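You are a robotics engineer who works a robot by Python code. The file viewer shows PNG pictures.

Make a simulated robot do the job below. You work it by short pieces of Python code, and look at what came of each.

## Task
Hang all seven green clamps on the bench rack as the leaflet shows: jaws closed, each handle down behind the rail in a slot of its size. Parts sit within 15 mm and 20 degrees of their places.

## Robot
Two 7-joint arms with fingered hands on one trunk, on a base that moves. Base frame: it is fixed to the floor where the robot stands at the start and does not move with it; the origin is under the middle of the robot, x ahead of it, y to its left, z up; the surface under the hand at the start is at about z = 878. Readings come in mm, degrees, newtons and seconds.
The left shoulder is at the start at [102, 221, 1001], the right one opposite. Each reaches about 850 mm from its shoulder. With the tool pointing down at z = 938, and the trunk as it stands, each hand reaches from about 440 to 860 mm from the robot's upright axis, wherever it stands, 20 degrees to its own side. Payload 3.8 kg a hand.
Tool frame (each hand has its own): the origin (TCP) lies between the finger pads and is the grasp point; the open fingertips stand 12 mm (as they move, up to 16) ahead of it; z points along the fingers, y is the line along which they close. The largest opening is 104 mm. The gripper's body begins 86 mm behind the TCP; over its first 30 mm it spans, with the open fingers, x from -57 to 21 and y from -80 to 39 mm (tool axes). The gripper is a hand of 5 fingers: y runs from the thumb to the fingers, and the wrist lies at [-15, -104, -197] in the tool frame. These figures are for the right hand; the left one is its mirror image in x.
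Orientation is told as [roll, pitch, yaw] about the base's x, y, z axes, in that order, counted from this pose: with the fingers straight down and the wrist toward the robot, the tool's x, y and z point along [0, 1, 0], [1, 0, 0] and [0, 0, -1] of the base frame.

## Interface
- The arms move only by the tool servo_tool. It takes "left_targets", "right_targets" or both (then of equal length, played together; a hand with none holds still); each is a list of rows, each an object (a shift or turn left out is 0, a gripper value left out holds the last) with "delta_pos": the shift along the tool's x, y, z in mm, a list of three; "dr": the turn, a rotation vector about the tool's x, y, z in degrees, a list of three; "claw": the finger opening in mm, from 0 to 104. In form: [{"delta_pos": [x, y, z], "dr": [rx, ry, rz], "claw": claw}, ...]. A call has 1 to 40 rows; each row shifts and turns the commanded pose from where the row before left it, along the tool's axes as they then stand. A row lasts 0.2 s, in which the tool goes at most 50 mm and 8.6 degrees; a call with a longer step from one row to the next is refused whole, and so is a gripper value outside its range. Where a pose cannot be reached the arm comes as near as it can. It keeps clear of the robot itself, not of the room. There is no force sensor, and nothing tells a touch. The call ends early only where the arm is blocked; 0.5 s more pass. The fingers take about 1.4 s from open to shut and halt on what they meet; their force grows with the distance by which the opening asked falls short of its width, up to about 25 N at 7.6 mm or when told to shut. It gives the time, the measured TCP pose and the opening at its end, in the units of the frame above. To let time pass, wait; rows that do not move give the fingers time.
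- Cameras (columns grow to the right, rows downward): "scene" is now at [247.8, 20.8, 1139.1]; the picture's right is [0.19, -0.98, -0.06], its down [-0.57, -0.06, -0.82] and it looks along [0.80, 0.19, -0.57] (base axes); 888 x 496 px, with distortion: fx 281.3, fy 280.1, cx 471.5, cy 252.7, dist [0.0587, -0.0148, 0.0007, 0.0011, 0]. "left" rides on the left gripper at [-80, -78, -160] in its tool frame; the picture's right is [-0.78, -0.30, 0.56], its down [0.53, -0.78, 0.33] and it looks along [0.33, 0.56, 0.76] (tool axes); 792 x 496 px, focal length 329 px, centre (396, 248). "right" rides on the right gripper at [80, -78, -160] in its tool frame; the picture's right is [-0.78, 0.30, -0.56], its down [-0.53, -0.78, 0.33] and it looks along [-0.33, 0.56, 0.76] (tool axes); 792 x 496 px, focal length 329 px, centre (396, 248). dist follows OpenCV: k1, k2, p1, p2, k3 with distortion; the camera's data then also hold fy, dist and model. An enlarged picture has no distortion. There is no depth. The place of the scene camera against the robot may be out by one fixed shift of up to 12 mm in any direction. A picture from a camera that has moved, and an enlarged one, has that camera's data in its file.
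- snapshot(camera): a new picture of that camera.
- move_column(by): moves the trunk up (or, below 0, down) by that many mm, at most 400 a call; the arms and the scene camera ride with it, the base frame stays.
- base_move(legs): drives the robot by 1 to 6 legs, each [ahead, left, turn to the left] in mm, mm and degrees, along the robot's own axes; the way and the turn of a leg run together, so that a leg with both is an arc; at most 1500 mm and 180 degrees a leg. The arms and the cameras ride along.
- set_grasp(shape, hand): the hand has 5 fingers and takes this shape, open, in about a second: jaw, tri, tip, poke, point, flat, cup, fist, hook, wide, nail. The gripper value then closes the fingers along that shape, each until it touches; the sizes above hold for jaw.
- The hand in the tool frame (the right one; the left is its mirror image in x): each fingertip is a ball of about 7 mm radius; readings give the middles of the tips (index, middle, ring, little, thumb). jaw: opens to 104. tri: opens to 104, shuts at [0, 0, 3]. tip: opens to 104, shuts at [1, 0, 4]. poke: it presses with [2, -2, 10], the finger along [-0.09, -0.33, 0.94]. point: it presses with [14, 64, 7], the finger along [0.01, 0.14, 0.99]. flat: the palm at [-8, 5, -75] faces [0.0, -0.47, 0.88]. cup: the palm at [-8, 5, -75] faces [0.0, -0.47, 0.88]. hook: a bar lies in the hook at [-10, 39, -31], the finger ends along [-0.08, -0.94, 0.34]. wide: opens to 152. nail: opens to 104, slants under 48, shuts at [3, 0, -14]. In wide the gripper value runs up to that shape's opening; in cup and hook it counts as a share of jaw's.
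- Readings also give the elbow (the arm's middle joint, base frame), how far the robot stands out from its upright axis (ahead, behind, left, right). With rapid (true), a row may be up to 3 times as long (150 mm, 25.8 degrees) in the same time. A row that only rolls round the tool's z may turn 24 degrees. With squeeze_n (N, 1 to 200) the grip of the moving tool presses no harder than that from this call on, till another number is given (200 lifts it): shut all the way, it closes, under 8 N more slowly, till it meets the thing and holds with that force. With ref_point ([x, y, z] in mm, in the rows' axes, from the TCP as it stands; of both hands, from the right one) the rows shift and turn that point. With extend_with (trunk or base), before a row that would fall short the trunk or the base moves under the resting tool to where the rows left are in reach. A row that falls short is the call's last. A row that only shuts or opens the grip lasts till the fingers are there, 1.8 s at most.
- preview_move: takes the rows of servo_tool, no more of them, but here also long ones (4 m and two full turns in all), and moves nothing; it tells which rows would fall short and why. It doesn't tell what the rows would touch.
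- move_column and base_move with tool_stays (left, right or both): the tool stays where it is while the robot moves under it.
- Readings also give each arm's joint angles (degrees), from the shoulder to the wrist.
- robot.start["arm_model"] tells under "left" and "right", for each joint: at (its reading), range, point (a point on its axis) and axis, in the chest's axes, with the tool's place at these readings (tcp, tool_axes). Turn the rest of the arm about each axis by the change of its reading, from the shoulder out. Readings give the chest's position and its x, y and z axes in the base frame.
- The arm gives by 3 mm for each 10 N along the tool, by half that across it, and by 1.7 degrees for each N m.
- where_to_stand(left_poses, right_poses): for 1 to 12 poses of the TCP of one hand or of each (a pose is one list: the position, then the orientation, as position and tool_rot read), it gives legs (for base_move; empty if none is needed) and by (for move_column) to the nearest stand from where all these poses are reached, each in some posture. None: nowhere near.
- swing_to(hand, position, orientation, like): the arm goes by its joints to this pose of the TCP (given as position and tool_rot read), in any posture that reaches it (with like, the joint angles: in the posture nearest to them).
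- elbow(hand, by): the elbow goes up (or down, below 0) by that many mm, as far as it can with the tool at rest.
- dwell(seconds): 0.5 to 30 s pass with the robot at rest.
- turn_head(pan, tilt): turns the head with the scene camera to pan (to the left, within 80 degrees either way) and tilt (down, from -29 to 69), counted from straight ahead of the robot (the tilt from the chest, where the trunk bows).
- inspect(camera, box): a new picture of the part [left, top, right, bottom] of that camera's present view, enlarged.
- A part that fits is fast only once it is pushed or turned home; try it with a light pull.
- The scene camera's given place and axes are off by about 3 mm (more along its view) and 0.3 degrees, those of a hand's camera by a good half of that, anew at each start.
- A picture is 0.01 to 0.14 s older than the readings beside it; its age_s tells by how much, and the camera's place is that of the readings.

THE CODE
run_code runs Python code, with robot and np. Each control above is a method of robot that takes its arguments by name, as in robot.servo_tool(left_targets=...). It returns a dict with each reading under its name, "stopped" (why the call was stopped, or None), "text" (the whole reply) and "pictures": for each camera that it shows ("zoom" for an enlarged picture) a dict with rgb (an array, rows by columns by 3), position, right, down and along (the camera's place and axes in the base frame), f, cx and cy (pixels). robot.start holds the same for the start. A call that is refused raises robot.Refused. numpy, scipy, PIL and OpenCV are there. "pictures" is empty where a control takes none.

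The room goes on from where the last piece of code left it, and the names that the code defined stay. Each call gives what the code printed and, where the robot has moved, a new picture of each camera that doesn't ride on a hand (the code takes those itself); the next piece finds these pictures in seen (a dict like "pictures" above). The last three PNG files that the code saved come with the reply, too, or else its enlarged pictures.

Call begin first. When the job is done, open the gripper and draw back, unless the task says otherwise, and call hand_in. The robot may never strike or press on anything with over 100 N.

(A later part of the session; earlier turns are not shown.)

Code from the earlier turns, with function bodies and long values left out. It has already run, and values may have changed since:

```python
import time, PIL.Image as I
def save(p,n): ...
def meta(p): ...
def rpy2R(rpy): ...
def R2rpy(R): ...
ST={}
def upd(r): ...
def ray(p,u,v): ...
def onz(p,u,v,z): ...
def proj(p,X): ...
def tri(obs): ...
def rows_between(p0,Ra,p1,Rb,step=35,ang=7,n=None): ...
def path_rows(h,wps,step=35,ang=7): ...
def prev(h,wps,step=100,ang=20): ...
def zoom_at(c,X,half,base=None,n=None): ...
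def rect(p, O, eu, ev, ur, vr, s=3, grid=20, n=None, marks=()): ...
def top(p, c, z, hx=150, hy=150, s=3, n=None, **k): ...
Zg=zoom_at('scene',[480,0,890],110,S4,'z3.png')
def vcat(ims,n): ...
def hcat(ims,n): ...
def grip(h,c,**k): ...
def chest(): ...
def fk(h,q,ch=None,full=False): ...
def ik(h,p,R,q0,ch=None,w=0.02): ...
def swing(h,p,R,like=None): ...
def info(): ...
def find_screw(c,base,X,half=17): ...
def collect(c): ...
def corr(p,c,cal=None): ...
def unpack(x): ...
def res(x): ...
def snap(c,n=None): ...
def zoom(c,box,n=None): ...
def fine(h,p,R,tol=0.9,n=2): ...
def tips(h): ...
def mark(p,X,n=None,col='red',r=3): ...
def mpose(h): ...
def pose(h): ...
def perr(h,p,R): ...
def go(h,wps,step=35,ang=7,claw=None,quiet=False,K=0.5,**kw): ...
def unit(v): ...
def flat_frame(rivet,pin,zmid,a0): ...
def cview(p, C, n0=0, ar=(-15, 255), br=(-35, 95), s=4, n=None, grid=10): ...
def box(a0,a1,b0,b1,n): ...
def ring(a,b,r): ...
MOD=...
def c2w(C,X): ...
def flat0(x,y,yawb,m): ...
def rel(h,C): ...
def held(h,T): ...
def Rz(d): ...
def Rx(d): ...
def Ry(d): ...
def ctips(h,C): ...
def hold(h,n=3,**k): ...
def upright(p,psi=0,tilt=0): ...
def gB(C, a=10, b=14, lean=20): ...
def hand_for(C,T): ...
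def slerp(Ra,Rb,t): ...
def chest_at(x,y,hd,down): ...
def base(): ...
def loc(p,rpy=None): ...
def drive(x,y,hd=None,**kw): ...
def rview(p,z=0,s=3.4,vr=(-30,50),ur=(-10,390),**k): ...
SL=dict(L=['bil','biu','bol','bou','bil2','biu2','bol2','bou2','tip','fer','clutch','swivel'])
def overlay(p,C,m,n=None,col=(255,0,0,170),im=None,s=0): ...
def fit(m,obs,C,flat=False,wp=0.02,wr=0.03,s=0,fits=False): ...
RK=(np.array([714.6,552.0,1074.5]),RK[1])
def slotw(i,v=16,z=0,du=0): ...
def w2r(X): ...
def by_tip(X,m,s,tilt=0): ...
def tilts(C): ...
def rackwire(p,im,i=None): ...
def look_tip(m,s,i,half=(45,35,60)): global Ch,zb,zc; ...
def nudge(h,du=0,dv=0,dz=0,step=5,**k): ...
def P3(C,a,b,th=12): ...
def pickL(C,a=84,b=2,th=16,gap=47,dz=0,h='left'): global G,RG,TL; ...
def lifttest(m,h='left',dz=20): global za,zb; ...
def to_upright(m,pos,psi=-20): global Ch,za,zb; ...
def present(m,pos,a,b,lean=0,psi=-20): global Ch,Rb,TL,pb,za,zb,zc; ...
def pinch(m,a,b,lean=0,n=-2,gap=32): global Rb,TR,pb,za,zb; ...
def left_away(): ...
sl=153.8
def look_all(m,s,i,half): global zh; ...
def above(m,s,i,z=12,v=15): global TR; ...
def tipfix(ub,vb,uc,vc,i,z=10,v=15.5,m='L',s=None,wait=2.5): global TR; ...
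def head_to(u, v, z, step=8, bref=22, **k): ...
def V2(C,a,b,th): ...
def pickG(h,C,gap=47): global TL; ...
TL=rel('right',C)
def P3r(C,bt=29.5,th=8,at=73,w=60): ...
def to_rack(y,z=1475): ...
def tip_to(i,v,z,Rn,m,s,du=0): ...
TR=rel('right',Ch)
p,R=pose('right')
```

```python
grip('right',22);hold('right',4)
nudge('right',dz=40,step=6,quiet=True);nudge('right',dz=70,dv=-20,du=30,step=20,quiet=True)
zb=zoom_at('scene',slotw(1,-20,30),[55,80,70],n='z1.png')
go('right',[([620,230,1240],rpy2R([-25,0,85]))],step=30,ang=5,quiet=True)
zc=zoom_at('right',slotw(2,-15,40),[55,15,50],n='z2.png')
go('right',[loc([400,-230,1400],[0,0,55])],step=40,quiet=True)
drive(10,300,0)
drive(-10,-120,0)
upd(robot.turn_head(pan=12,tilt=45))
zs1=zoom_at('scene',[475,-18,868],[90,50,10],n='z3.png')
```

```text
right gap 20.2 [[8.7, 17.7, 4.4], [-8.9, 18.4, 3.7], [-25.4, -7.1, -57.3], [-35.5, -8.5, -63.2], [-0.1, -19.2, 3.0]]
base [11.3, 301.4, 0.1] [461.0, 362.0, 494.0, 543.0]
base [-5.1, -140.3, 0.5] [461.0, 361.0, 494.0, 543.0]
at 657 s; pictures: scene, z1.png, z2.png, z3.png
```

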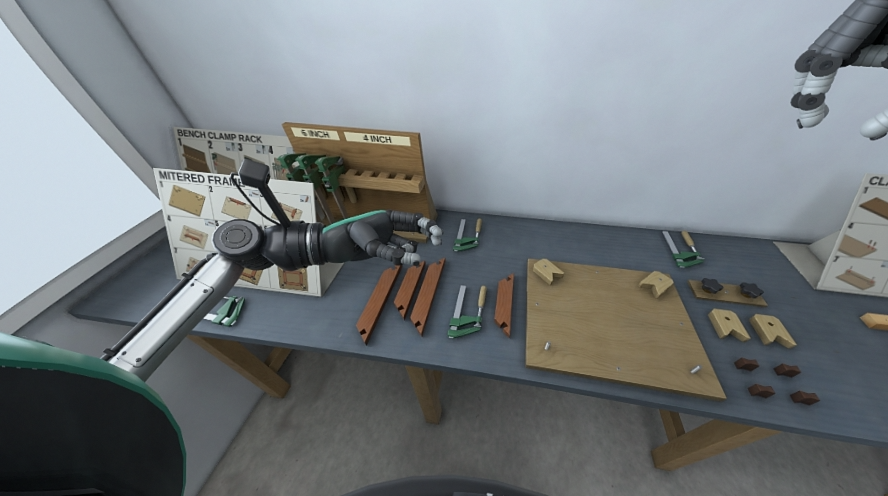

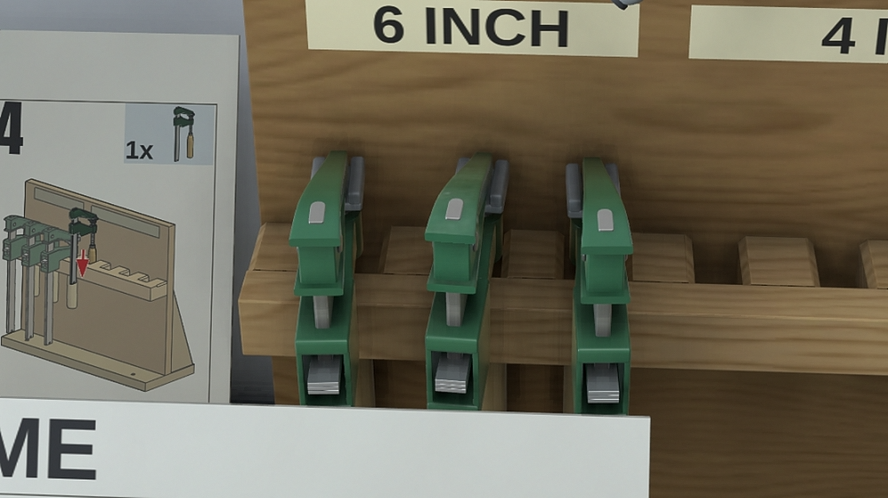

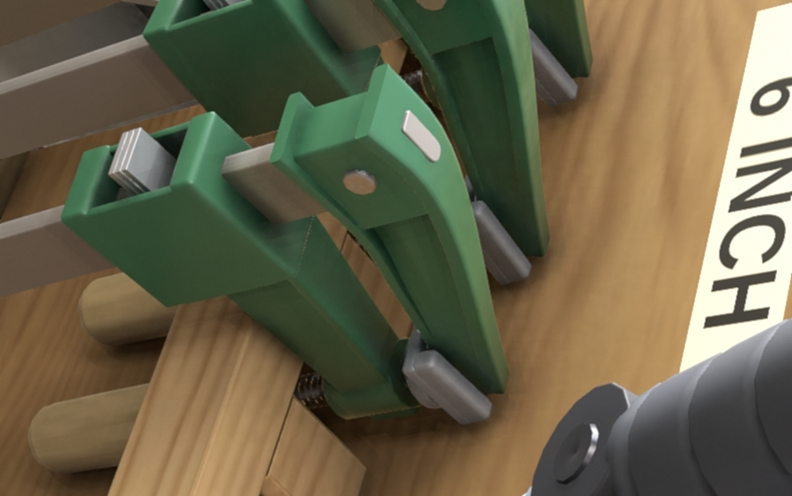

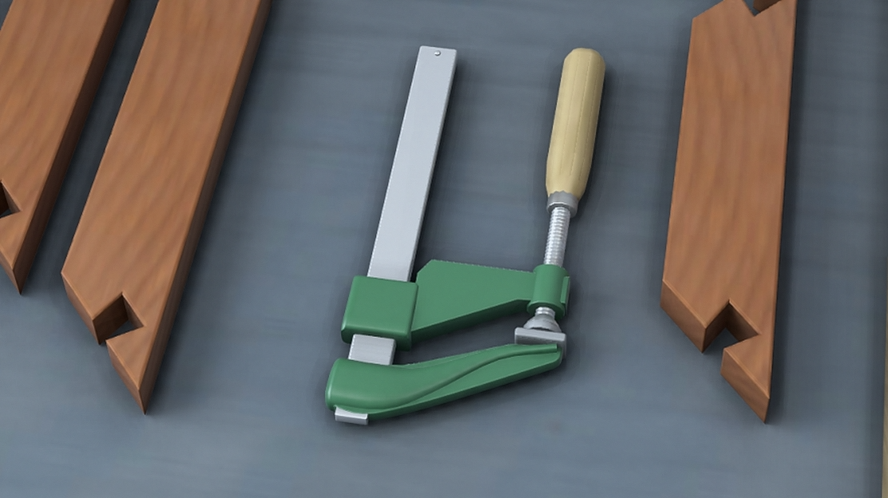

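```python
go('left',[([400,20,1130],rpy2R([-35,0,-45])),([520,-10,1000],rpy2R([0,0,-80]))],step=30,ang=6,claw=80)
upd(robot.dwell(seconds=0.5))
zs2=zoom_at('left',[475,-18,868],[88,45,10],n='z1.png')
go('left',[([500,-110,1000],rpy2R([0,0,-100]))],step=30,ang=6)
upd(robot.dwell(seconds=0.5))
zs3=zoom_at('left',[475,-18,868],[88,45,10],n='z2.png')
save(Zg,'z3.png')
```

```text
left at [ 518.6   -9.5 1000.4] [  0.4  -0.1 -79.9] err [-1.4  0.5  0.4] [-0.  -0.4  0.1] gap 78.7 q [ 43.1  26.1 -38.5  69.1  74.7 -75.4 -61.7]
left at [ 498.6 -112.1  998.6] [  0.1  -0.1 -99.9] err [-1.4 -2.1 -1.4] [-0.1 -0.1  0.1] gap 78.7 q [ 49.4  12.9 -44.9  59.4  75.  -81.4 -73.4]
at 664 s; pictures: scene, z1.png, z2.png, z3.png
```

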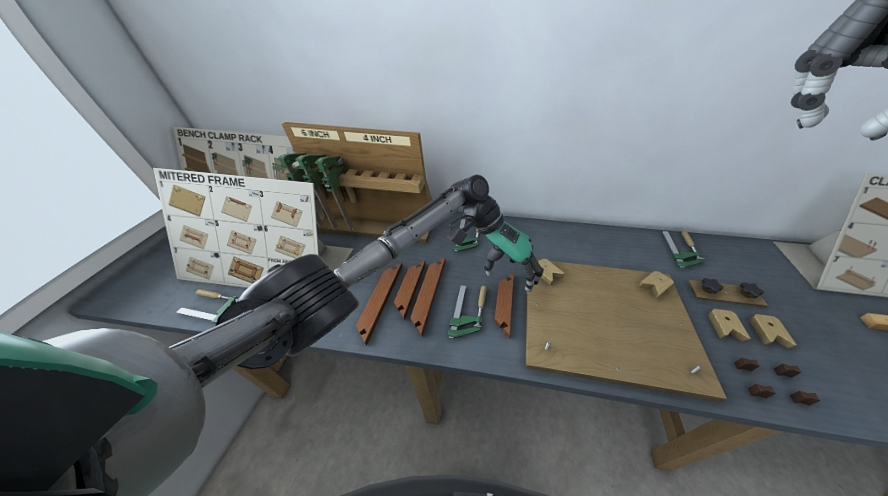

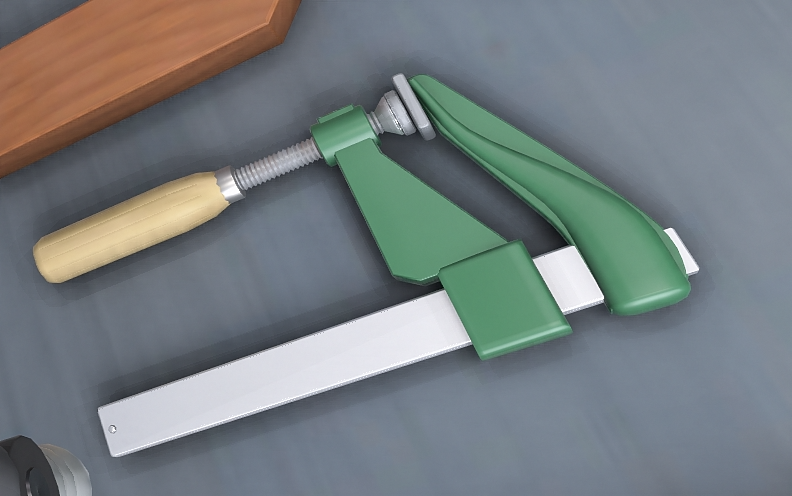

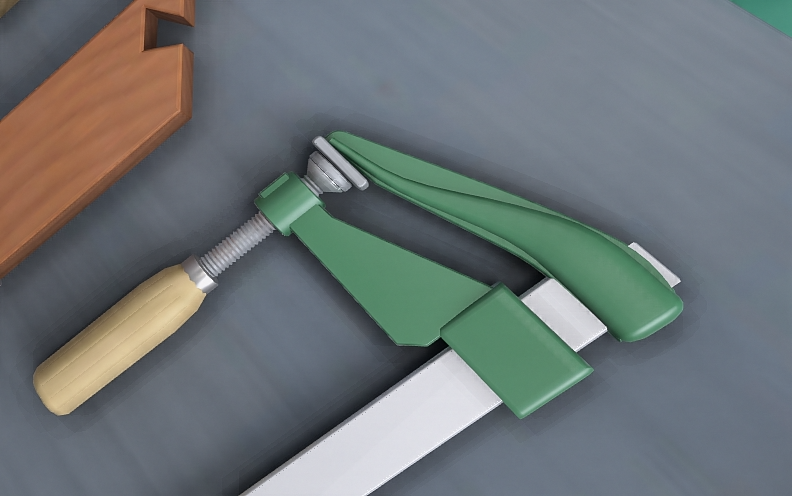

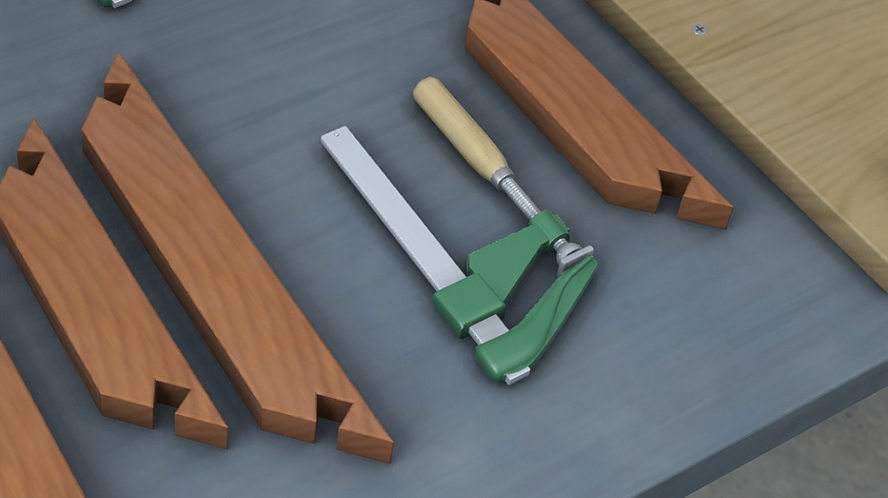

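```python
FS={'pin':[(zs1,437,52),(zs2,112,428),(Zg,337,133)],
'beo':[(zs1,420,46),(zs2,111,457),(Zg,321,137)],
'bei':[(zs1,456,49),(zs2,97,409),(Zg,345,126)],
'bto':[(zs1,335,415),(zs2,699,270),(zs3,680,281),(Zg,508,380)],
'bti':[(zs1,366,419),(zs2,674,229),(zs3,635,242),(Zg,529,370)],
'bil':[(zs1,416,283),(zs2,440,270),(zs3,441,332),(Zg,477,275)],
'biu':[(zs1,409,333),(zs2,521,241),(zs3,501,283),(Zg,504,305)],
'bol':[(zs1,355,277),(zs2,481,358),(zs3,521,417),(Zg,435,293)],
'bou':[(zs1,343,328),(zs2,569,328),(zs3,591,369),(Zg,461,326)],
'armlow':[(zs1,432,260),(zs2,393,277),(zs3,399,344),(Zg,468,253)],
'fer':[(zs1,562,202),(zs2,231,184),(zs3,200,274),(Zg,502,177)],
'tip':[(zs1,586,55),(zs2,41,262),(zs3,44,396),(Zg,425,85)],
'pad':[(zs1,540,333),(zs2,413,107),(zs3,341,162),(Zg,577,257)]}
PS={k:tri(o) for k,o in FS.items()}
CS=flat_frame((PS['bto'][0]+PS['bti'][0])/2,PS['pin'][0],868.5,0)
for k in PS: print(k,PS[k][0],CS[1].T@(PS[k][0]-CS[0]),PS[k][1])
cview(zs2,CS,0,ar=(-10,175),br=(-20,80),n='z1.png',s=7)
cview(zs3,CS,-3,ar=(-10,110),br=(-20,80),n='z2.png',s=8)
```

```text
pin [549.1  10.  872.6] [155.9  -0.   -4.1] [0.1, 0.6, 0.5]
beo [552.3  17.5 870.4] [159.3  -7.4  -1.9] [0.1, 0.3, 0.2]
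bei [553.2   3.3 871. ] [159.6   6.8  -2.5] [0.2, 0.5, 0.4]
bto [393.2   8.7 869.9] [ 0.1 -5.3 -1.4] [1.1, 0.8, 1.0, 1.2]
bti [393.6  -2.  870.5] [-0.1  5.3 -2. ] [1.2, 0.5, 1.0, 1.0]
bil [445.3  -6.8 874.3] [51.4 12.3 -5.8] [1.0, 1.0, 1.0, 1.0]
biu [425.1  -8.8 874.9] [31.2 13.5 -6.4] [1.5, 0.5, 0.9, 1.1]
bol [444.6  15.7 872.9] [ 51.7 -10.2  -4.4] [1.2, 0.2, 1.2, 0.7]
bou [423.7  14.3 873.5] [30.8 -9.6 -5. ] [1.2, 0.5, 1.0, 1.2]
armlow [456.7  -9.3 874. ] [62.7 15.3 -5.5] [1.4, 0.3, 1.4, 1.1]
fer [491.2 -49.9 871.9] [95.4 57.3 -3.4] [1.4, 0.6, 1.2, 1.0]
tip [559.6 -46.3 872.8] [164.   56.7  -4.3] [1.0, 0.7, 1.4, 0.3]
pad [434.6 -53.  874.8] [38.7 58.1 -6.3] [1.7, 0.4, 1.2, 0.3]
at 664 s; pictures: z1.png, z2.png
```

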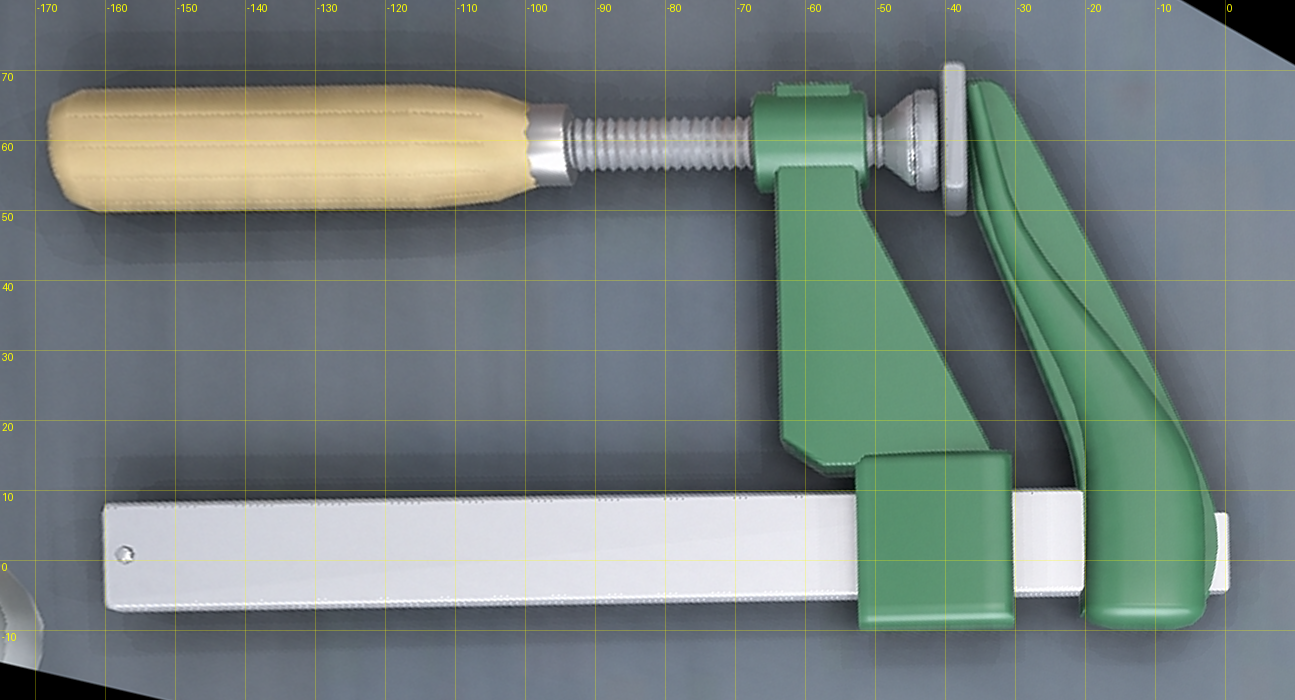

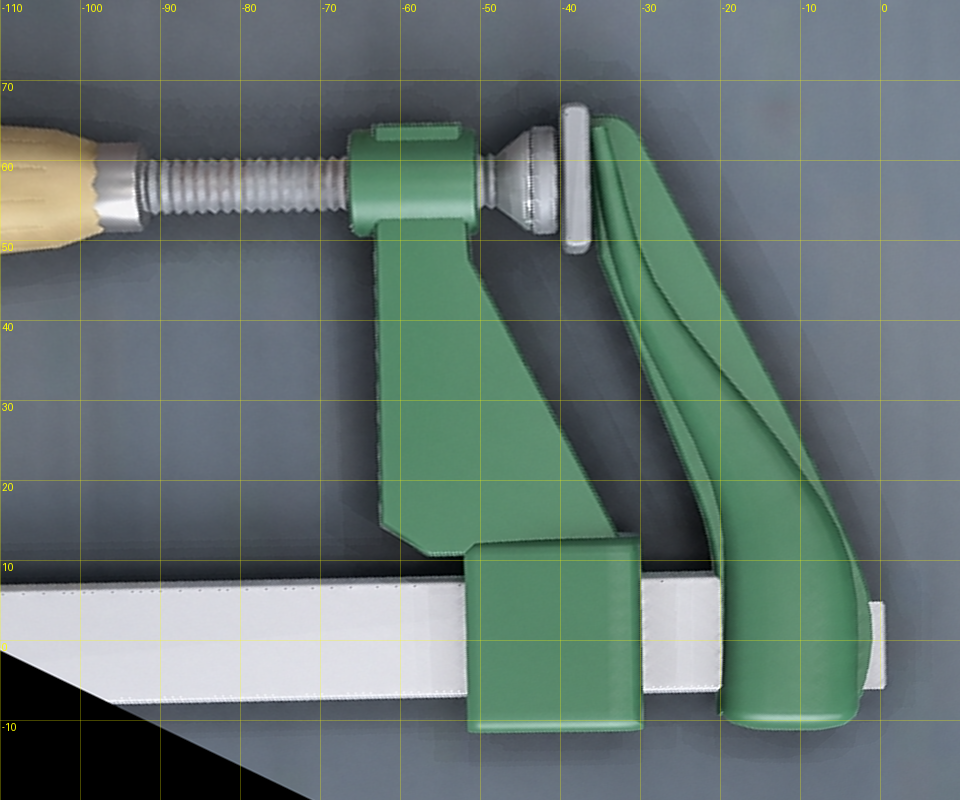

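```python
kp=dict(pin=(156,0,-3),pin2=(156,0,3),beo=(159.5,-7.3,-2),bei=(159.5,7.3,-2),beo2=(159.5,-7.3,2),bto=(0,-5.5,-2),bti=(0,5.5,-2),top=(0,0,0),
 bil=(51.5,12,-6),biu=(30.7,12.5,-6),bol=(51.5,-10.7,-5.5),bou=(30.7,-10.5,-5.5),bil2=(51.5,12,6),biu2=(30.7,12.5,6),bol2=(51.5,-10.7,5.5),bou2=(30.7,-10.5,5.5),
 armlow=(62.7,14.7,-4.5),fer=(95.4,57,0),tip=(165,57,0),pad=(38.3,58,-8),pad2=(38.3,58,8),swivel=(41,57,0))
MOD['S']=dict(kp=kp,zmid=868.3,
 wire=box(20,159.5,-7.3,7.3,2)+box(36.5,40,48.5,67,8)+box(0,2,-5.5,5.5,2)+[[(20,-10,s),(3,-10,s),(2,5,s),(7,17,s*.6),(32,65,s*.4)] for s in(6,-6)],
 swire=box(30.3,52,-11.3,12.3,6.3)+ring(41,57,7)+ring(162,57,8.7)+ring(110,57,8.7)+ring(92,57,5.5)+[[(41,57,0),(166,57,0)],[(63,14,0),(63,51,0)]])
SL['S']=['bil','biu','bol','bou','bil2','biu2','bol2','bou2','tip','fer','armlow','swivel']
C=fit('S',[(p,k,u,v) for k in ['pin','bto','bti','bil','bol','bou','fer','pad'] for p,u,v in FS[k] if p is not zs3],(np.r_[CS[0][:2],868.3],CS[1]),flat=True)
def gS(C): return c2w(C,[56.4,25.8,-5.0]),C[1]@Rz(-12)
G,RG=gS(C);print(G,R2rpy(RG))
overlay(zs1,C,'S','z3.png')
go('left',[(G+[0,0,90],RG)],claw=88,quiet=True)
pickG('left',C,gap=88);lifttest('S')
```

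```text
fit resid [0.7 0.4 0.7 0.8 0.6 1.6 0.3 0.8 1.5 0.5 0.9 1.3 1.4 0.1 0.9 1.5 0.8 0.8
 2.4 1.6 2.  0.9 1.4 1.7] change [ 0.5 -0.7  0.1  0.   0.   0.   0. ]
[451.4 -20.6 873.3] [  0.    0.  -75.5]
left fine [452.2 -19.7 895.6] [  0.    0.2 -75.5] err [0.8 0.9 0.3] [ 0.2  0.1 -0. ] q [ 27.6  29.4 -40.5  77.2  70.6 -61.8 -59. ]
at bottom [-0.6  0.  -1. ] [[ 58.2  77.7   0.1]
 [ 75.2  73.8   0.1]
 [ 45.5 -24.4  -1.5]]
left gap 67.4 [[-8.9, 42.3, 4.3], [9.2, 43.9, 4.3], [24.6, -6.2, -63.8], [36.5, -6.5, -70.0], [-0.1, -41.5, 3.5]]
66.6 [[ 56.2  69.   -0.1]
 [ 73.3  65.6   0.4]
 [ 47.4 -14.8  -1.1]]
left at [453.2 -19.4 894. ] [ -0.2  -0.5 -75.5] err [1.8 1.2 0.7] [-0.5  0.1 -0. ] gap 64.7 q [ 27.3  29.3 -40.1  76.7  71.1 -61.6 -59.9]
[[-8.9, 42.3, 4.3], [9.4, 42.2, 4.7], [25.1, -4.7, -65.5], [36.8, -5.6, -71.0], [0.7, -41.6, 3.1]]
at 675 s; pictures: scene, z3.png, z1.png, z2.png
```

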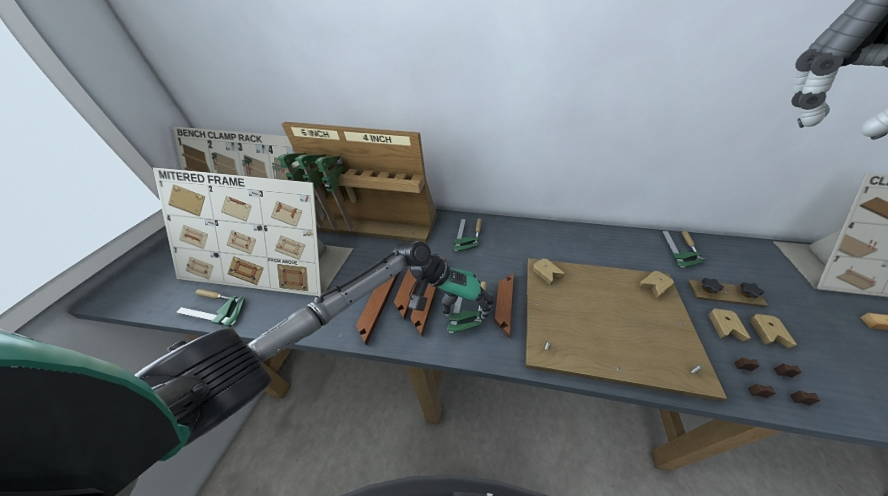

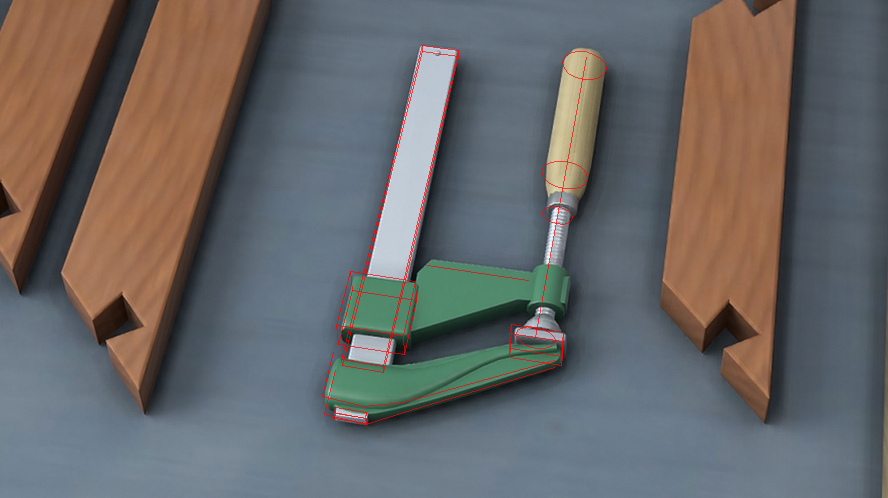

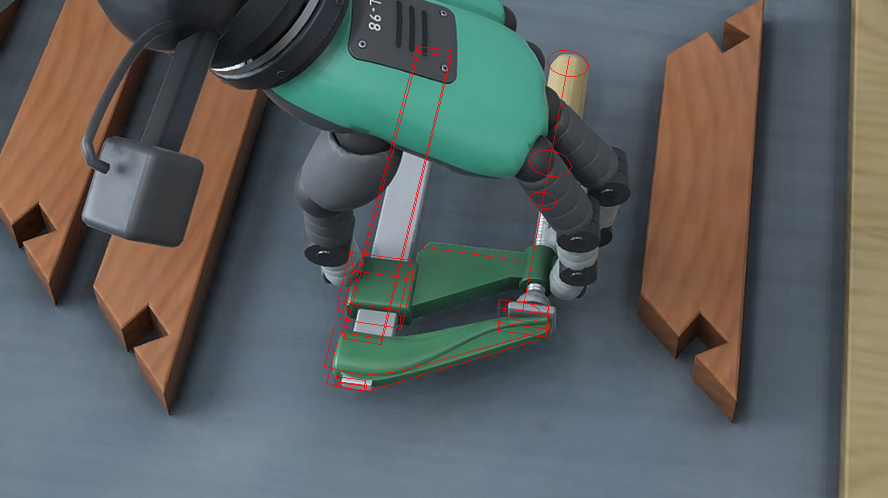

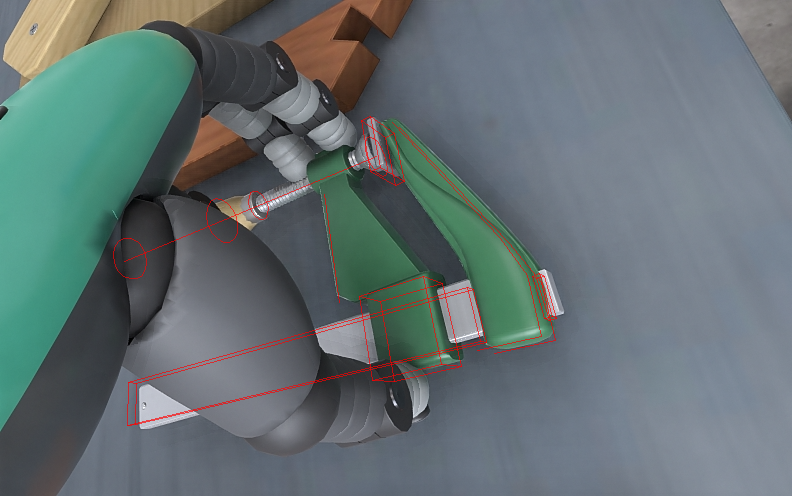

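```python
z0=zoom('left',[400,250,520,360]);upd(robot.dwell(seconds=5));z1=zoom('left',[400,250,520,360])
print(ST['left_finger_gap'],ST['left_fingertips'])
hcat([I.fromarray(z0['rgb']).crop((100,0,700,496)),I.fromarray(z1['rgb']).crop((100,0,700,496))],'z1.png')
zb=zoom_at('scene',c2w(held('left',TL),[45,20,0]),[50,60,10],n='z2.png')
```

```text
63.4 [[-8.7, 43.7, 4.2], [8.8, 39.8, 4.4], [25.1, -4.7, -65.5], [36.8, -5.6, -71.0], [0.4, -41.3, 3.4]]
at 680 s; pictures: scene, z1.png, z2.png
```

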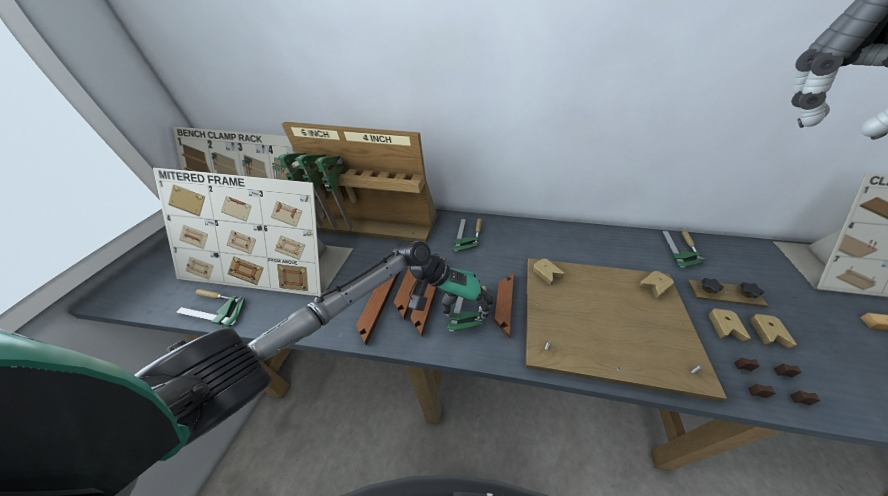

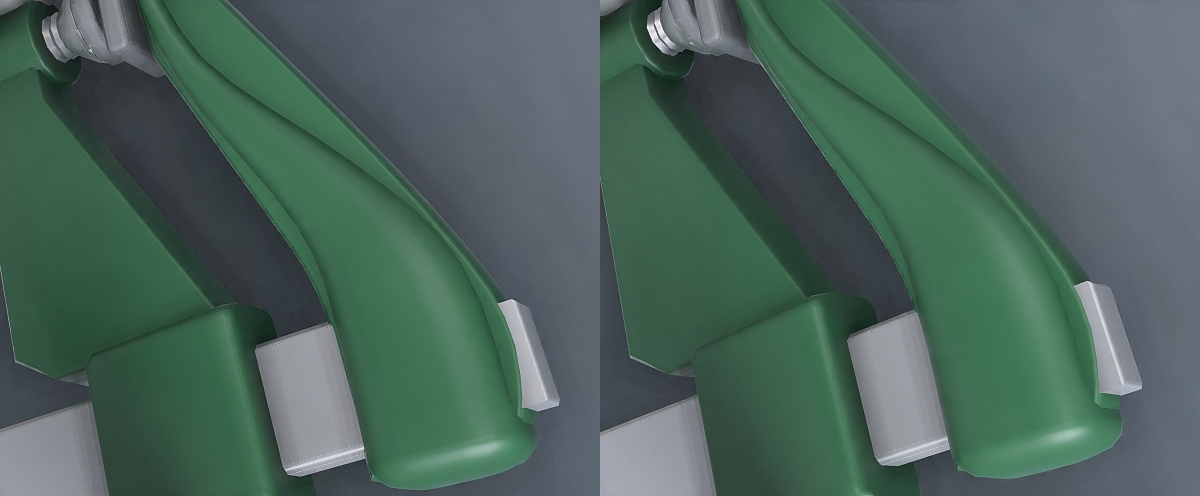

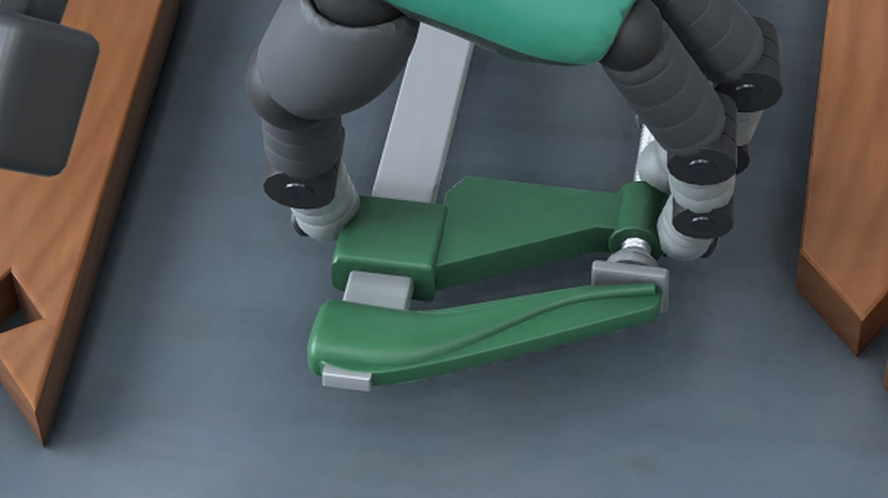

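```python
go('left',[(G+[0,0,0.5],RG)],step=5,quiet=True)
grip('left',86);hold('left',2)
go('left',[(G+[0,0,25],RG)],step=10,quiet=True);go('left',[(G+[30,30,100],RG)],step=25,quiet=True,claw=60)
za=zoom_at('left',c2w(C,[70,25,0]),[80,50,10]);overlay(za,C,'S','z1.png')
zb=zoom_at('scene',c2w(C,[80,25,0]),[90,50,10]);overlay(zb,C,'S','z2.png');
```

```text
left at [451.8 -23.  880.4] [  0.2  -0.5 -75.4] err [ 0.4 -2.4  6.6] [-0.4 -0.3  0.1] gap 14.3 q [ 27.1  27.9 -40.4  74.   71.1 -60.  -61.8]
left gap 88.7 [[-7.8, 61.5, 1.2], [8.8, 50.0, 3.4], [25.1, -7.2, -55.1], [36.7, -6.9, -62.6], [0.5, -51.6, 3.0]]
left at [450.5 -18.  892.6] [  0.2   1.  -75.4] err [-0.9  2.6 -5.7] [1.  0.1 0.1] gap 88.8 q [ 27.5  29.3 -40.7  76.9  69.5 -61.9 -58.5]
at 687 s; pictures: scene, z1.png, z2.png
```

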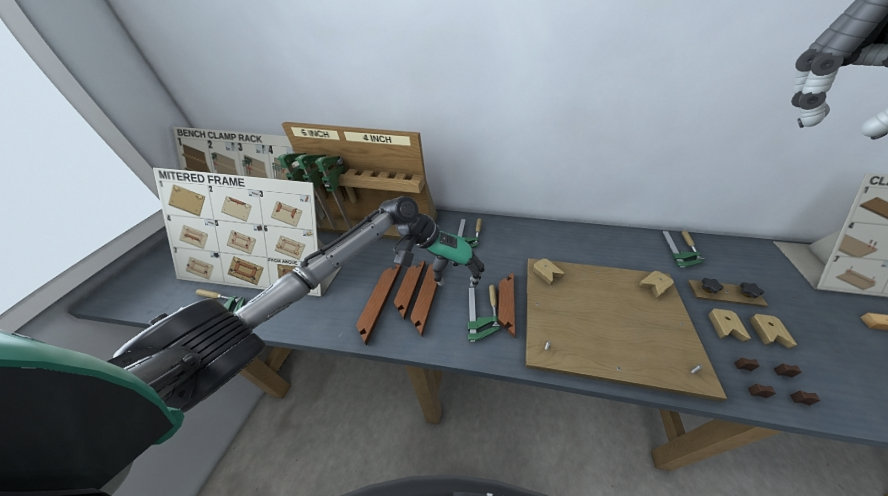

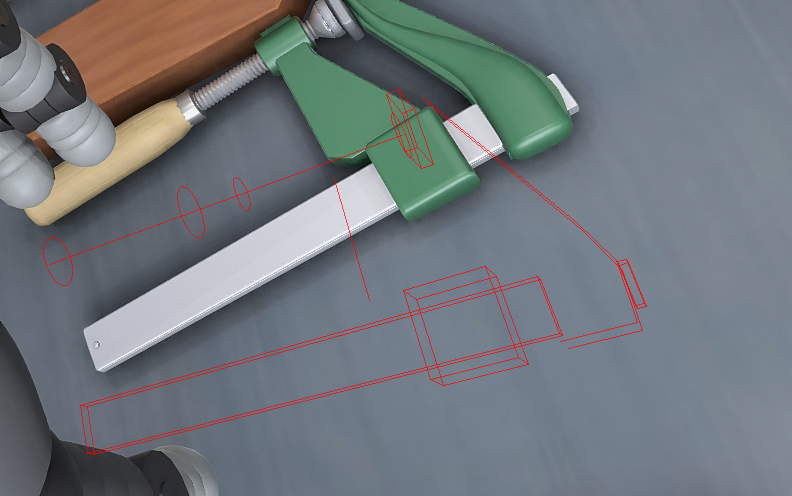

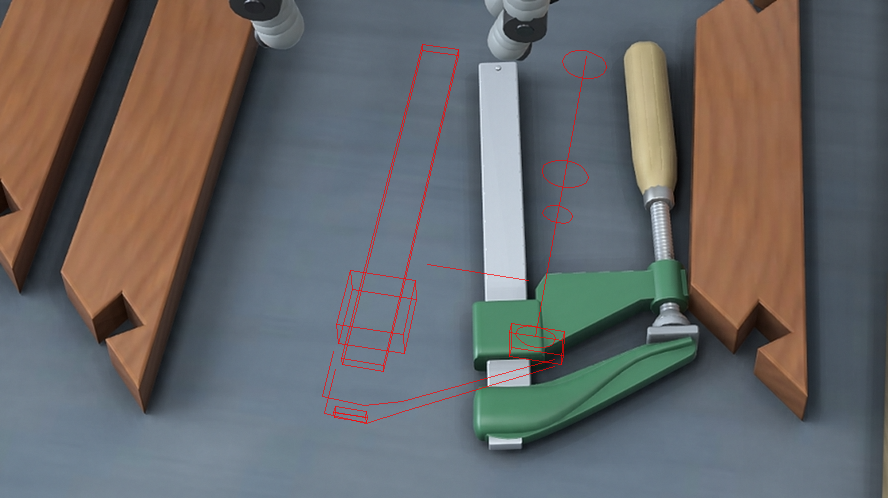

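```python
C=fit('S',[(zb,'pin',498,68),(zb,'bto',489,440),(zb,'bti',521,440),(zb,'bil',538,302),(zb,'bol',476,302),(zb,'pad',673,330),(zb,'fer',658,196),(za,'pin',96,345),(za,'bol',411,220),(za,'bil',368,147)],C,flat=True)
def gS(C): return c2w(C,[75.3,0.5,-4.6]),C[1]@Rz(-16)
G,RG=gS(C);print(G,R2rpy(RG))
go('left',[(G+[0,0,60],RG)],claw=28,quiet=True)
go('left',[(G+[0,0,20],RG)],step=10,quiet=True);fine('left',G+[0,0,20],RG)
go('left',[(G,RG)],step=6,quiet=True)
print('at bottom',perr('left',G,RG)[0],ctips('left',C)[[0,1,4]])
za=zoom_at('left',c2w(C,[65,5,0]),[35,35,10]);overlay(za,C,'S','z1.png',im=mark(za,tips('left')))
zb=zoom_at('scene',c2w(C,[65,10,0]),[50,50,10]);overlay(zb,C,'S','z2.png');
```

```text
fit resid [0.5 1.3 1.1 0.6 1.5 0.7 2.8 1.3 3.6 1.9] change [  0.9 -53.6  10.9   0.    0.    0.    0. ]
[468.1 -33.9 872.9] [  0.    0.  -60.5]
left fine [469.2 -33.8 892.6] [  0.1  -0.1 -60.3] err [ 1.1  0.1 -0.3] [-0.  -0.1  0.2] q [ 25.5  27.7 -40.1  79.7  59.7 -54.7 -40.2]
at bottom [-1.5  0.4  1.5] [[ 71.4  23.2  -0.5]
 [ 89.2  18.5  -1.2]
 [ 68.9 -21.4  -1.7]]
at 692 s; pictures: scene, z1.png, z2.png
```

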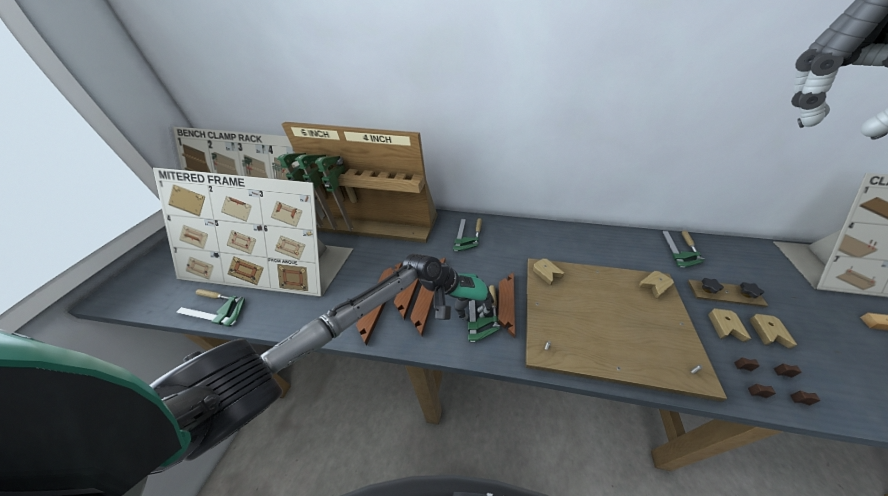

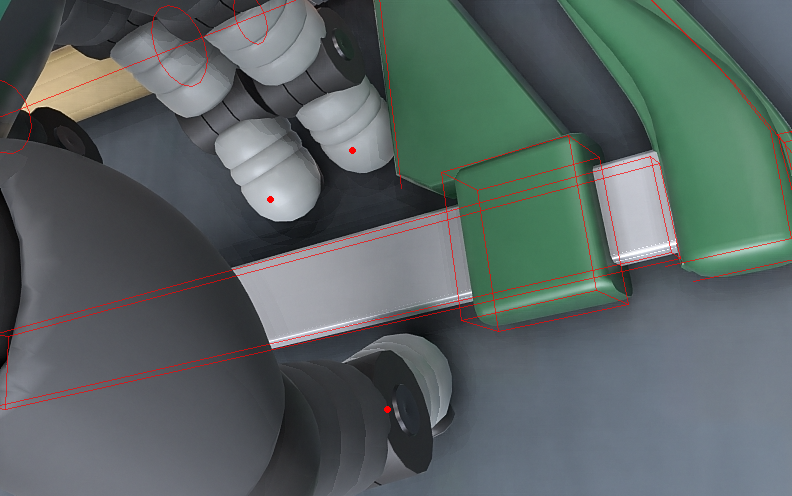

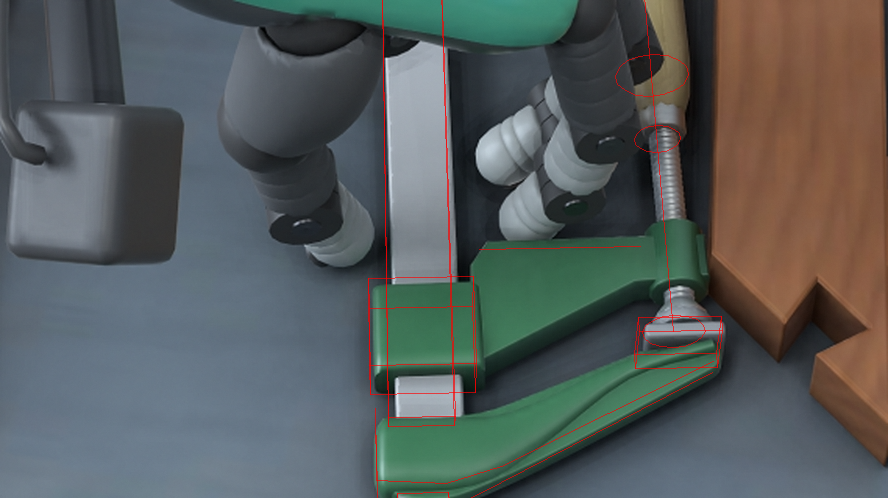

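```python
go('left',[(G+[0.5,-0.5,-0.6],RG)],step=2)
print(ctips('left',C)[[0,1,4]])
grip('left',0);hold('left',5);print(ST['left_finger_gap'],ctips('left',C)[[0,1,4]],ST['left_position'])
TL=rel('left',C)
lifttest('S',dz=12)
```

```text
left at [467.8 -36.5 871.1] [  0.3   0.1 -60.9] err [-0.8 -2.1 -1.2] [ 0.2 -0.2 -0.4] gap 29.2 q [ 25.4  25.9 -40.7  75.4  60.4 -52.6 -43.6]
[[ 71.8  25.1   1.4]
 [ 89.6  20.4   0.8]
 [ 69.5 -18.4  -0.8]]
left gap 15.0 [[-8.7, 8.0, 4.3], [8.0, 10.3, 3.6], [25.1, -7.2, -55.1], [36.7, -6.9, -62.6], [0.2, -21.1, 2.6]]
10.5 [[ 68.2  10.5  -0.9]
 [ 85.2   9.6  -0. ]
 [ 70.6 -13.6  -2.1]] [468.1, -36.4, 871.9]
left at [467.1 -33.1 885.5] [  0.1   0.  -60.3] err [-1.   0.8  0.6] [ 0.  -0.1  0.2] gap 5.1 q [ 25.3  27.3 -40.1  78.5  60.  -53.9 -41.4]
[[-7.8, -0.8, 1.4], [7.0, 2.8, 1.1], [24.4, -3.5, -65.0], [36.9, -6.0, -69.5], [1.3, -4.1, -2.1]]
at 697 s; pictures: scene, z1.png, z2.png
```

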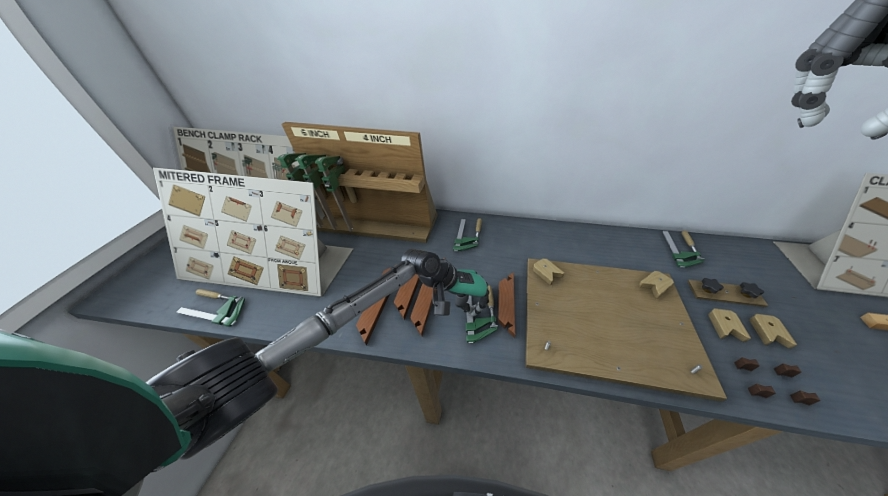

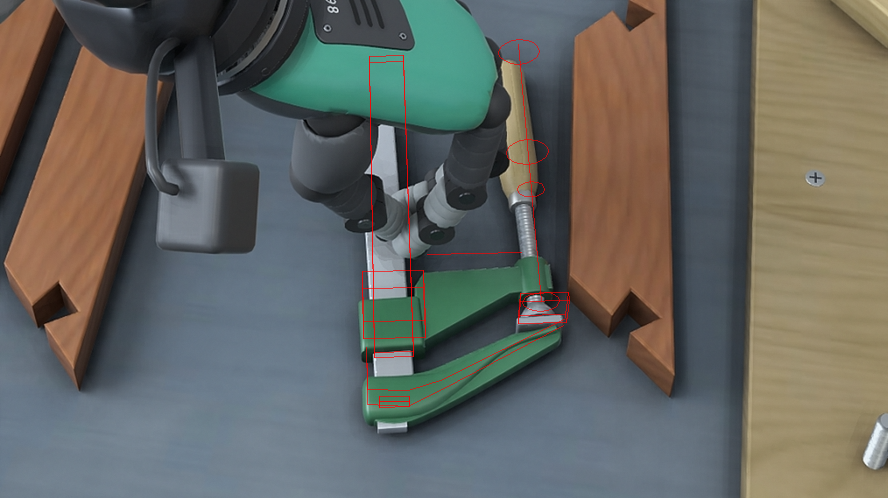

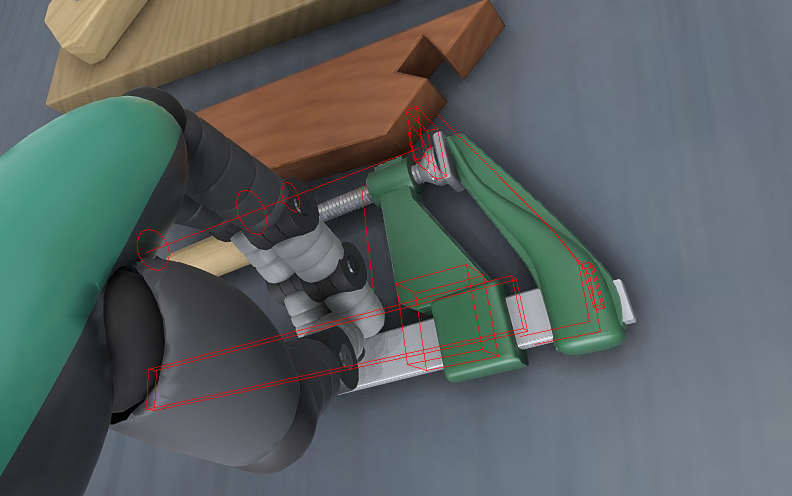

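```python
go('left',[(G+[0,0,40],RG)],step=10,quiet=True);go('left',[(G+[0,60,130],RG)],step=25,quiet=True,claw=66)
zb=zoom_at('scene',c2w(C,[80,25,0]),[90,50,10],n='z1.png')
def gA(C,bt=33,th=12,w=46,n=-4.3):
    y=np.array([-np.cos(np.radians(th)),np.sin(np.radians(th)),0]);z=np.array([0,0,1.])
    return c2w(C,np.array([63,bt,n])+y*w/2),C[1]@np.stack([np.cross(y,z),y,z],1)
g,Rg=gA(C);print(g,R2rpy(Rg))
def simpath(h,wps,q=None,p=None,R=None,n=6):
    q=np.array(ST[h+'_joint angles']) if q is None else q
    if p is None: p,R=pose(h)
    for p1,R1 in wps:
        em=0
        for t in np.linspace(0,1,n+1)[1:]:
            q,e=ik(h,p+(p1-p)*t,slerp(R,R1,t),q);em=max(em,e)
        print(q,round(em,1),'elbow',fk(h,q,full=True)[2][3]);p,R=p1,R1
    return q
HP=loc([530,-30,1290])[0]
for psi in (-20,10):
    up=gA(upright(HP,psi));mid=gA(flat0(520,-100,-10,'S'))
    simpath('left',[(g+[0,0,80],Rg),(g,Rg),(g+[0,0,60],Rg),((g+up[0])/2,slerp(Rg,up[1],.5)),up]);print(R2rpy(up[1]))
```

```text
[443.  -78.3 872.6] [   0.     0.  -154.5]
[  55.8    5.1  -56.6   40.4   76.4 -103.  -125.3] 0.0 elbow [ 250.9   85.4 1222.1]
[  57.8   -7.1  -60.1   10.9   75.1  -90.8 -141.9] 8.3 elbow [ 250.3   22.7 1233.3]
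[  56.5    2.9  -59.2   34.1   77.5 -100.2 -128.9] 5.5 elbow [ 252.2   73.5 1224.5]
[  65.1    0.1  -36.4   10.9  104.1 -107.2 -119. ] 47.7 elbow [ 274.5   67.3 1272.2]
[ 63.8  -5.8   0.8  10.9 119.9 -96.3 -85.6] 49.8 elbow [ 273.4   55.3 1271.5]
[-90. -78. -20.]
[  55.8    5.1  -56.6   40.4   76.4 -103.  -125.3] 0.0 elbow [ 250.9   85.4 1222.1]
[  57.8   -7.1  -60.1   10.9   75.1  -90.8 -141.9] 8.3 elbow [ 250.3   22.7 1233.3]
[  56.5    2.9  -59.2   34.1   77.5 -100.2 -128.9] 5.5 elbow [ 252.2   73.5 1224.5]
[  62.4    2.7  -32.7   10.9  108.5 -103.4 -122.3] 16.0 elbow [ 270.1   81.8 1259.8]
[  63.7   -4.6   -5.4    5.   135.3  -92.8 -104.9] 31.2 elbow [ 273.3   58.  1270.8]
[-90. -78.  10.]
at 701 s; pictures: scene, z1.png
```

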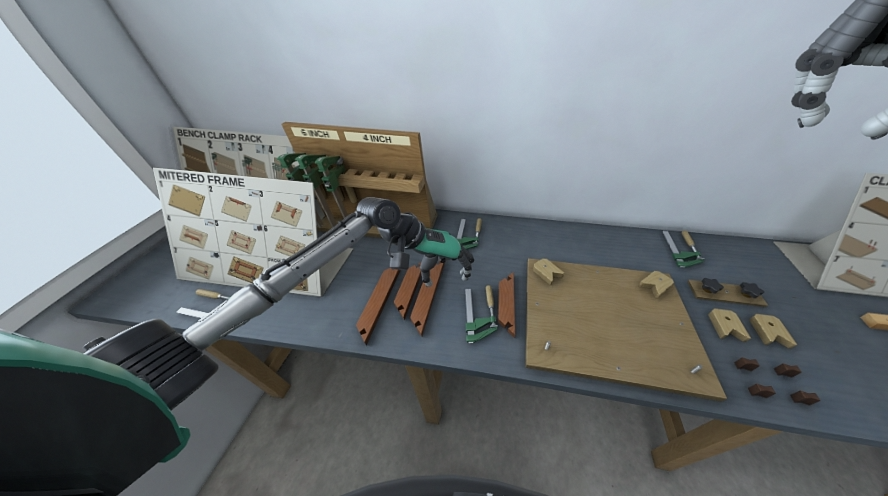

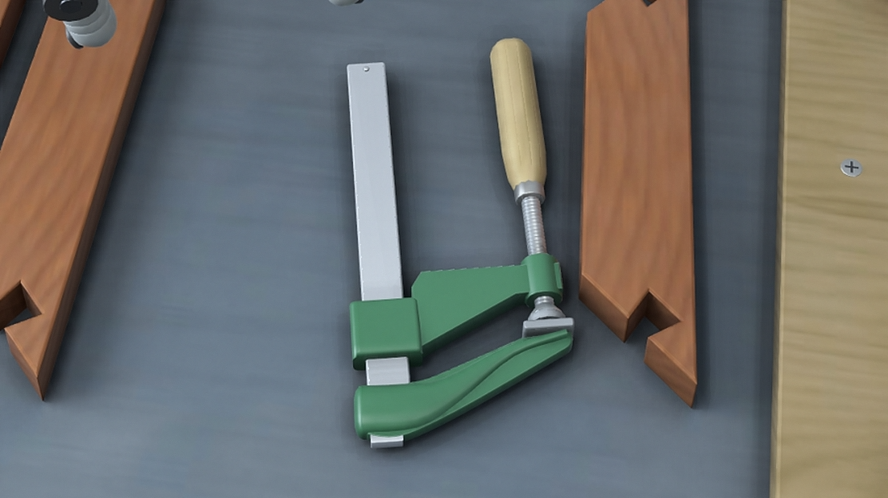

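```python
C=fit('S',[(zb,'pin',366,68),(zb,'bto',371,437),(zb,'bti',403,437),(zb,'bil',416,299),(zb,'bol',353,302),(zb,'pad',548,324),(zb,'fer',529,190),(zb,'beo',347,65),(zb,'bei',384,63)],C,flat=True)
drive(40,-200,0)
upd(robot.move_column(by=-25))
g,Rg=gA(C);print(g,R2rpy(Rg))
for lp,psi in (([440,-20,1270],-10),([420,0,1270],0)):
    HP=loc(lp)[0];up=gA(upright(HP,psi))
    simpath('left',[(g+[0,0,80],Rg),(g,Rg),(g+[0,0,60],Rg),((g+up[0])/2,slerp(Rg,up[1],.5)),up])
    simpath('right',[gB(upright(HP,psi),10,5,0)])
prev('left',[(g+[0,0,120],Rg),(g,Rg),(g+[0,0,60],Rg),((g+up[0])/2,slerp(Rg,up[1],.5)),up])
```

```text
fit resid [0.2 1.1 0.9 0.9 0.9 1.3 2.2 0.6 0.5] change [-3.7  2.5  2.3  0.   0.   0.   0. ]
base [30.9, -197.5, 0.7] [541.0, 369.0, 474.0, 543.0]
[440.3 -73.9 872.6] [   0.     0.  -152.3]
[  45.7   24.3  -52.2   71.8   81.1 -106.9 -113.9] 0.0 elbow [ 253.5  123.1 1169.8]
[  43.9   19.2  -55.8   57.6   76.8  -99.2 -123.8] 0.0 elbow [ 252.4   97.1 1156.5]
[  45.1   23.4  -53.1   68.9   79.9 -105.1 -116.2] 0.0 elbow [ 252.4  118.3 1166. ]
[  52.    11.4  -35.3   35.6  113.1 -112.  -107.9] 0.0 elbow [ 286.9   65.3 1189.7]
[ 31.3   5.  -15.4  67.6 137.7 -77.5 -76. ] 0.0 elbow [ 219.4   41.8 1115. ]
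[ 67.8  25.7 -42.7  97.2  84.  -92.5 -18.5] 0.0 elbow [ 308.7 -526.2 1266.5]
[  45.7   24.3  -52.2   71.8   81.1 -106.9 -113.9] 0.0 elbow [ 253.5  123.1 1169.8]
[  43.9   19.2  -55.8   57.6   76.8  -99.2 -123.8] 0.0 elbow [ 252.4   97.1 1156.5]
[  45.1   23.4  -53.1   68.9   79.9 -105.1 -116.2] 0.0 elbow [ 252.4  118.3 1166. ]
[  42.5   17.   -29.1   51.5  113.5 -107.2 -103. ] 0.0 elbow [ 253.9   95.9 1157.6]
[ 18.8   7.6 -10.4  85.  134.9 -68.3 -75.8] 0.0 elbow [ 164.7   56.6 1084.4]
[ 68.2  22.5 -43.5  96.2  87.5 -94.5 -24.6] 0.0 elbow [ 314.5 -510.2 1266.1]
every row is in reach
left fingertips at the last pose, as now bent (base frame): [[497.0, -193.0, 1270.0], [514.0, -193.0, 1266.0], [520.0, -134.0, 1217.0], [531.0, -127.0, 1212.0], [488.0, -192.0, 1188.0]]
at 703 s; pictures: scene
```

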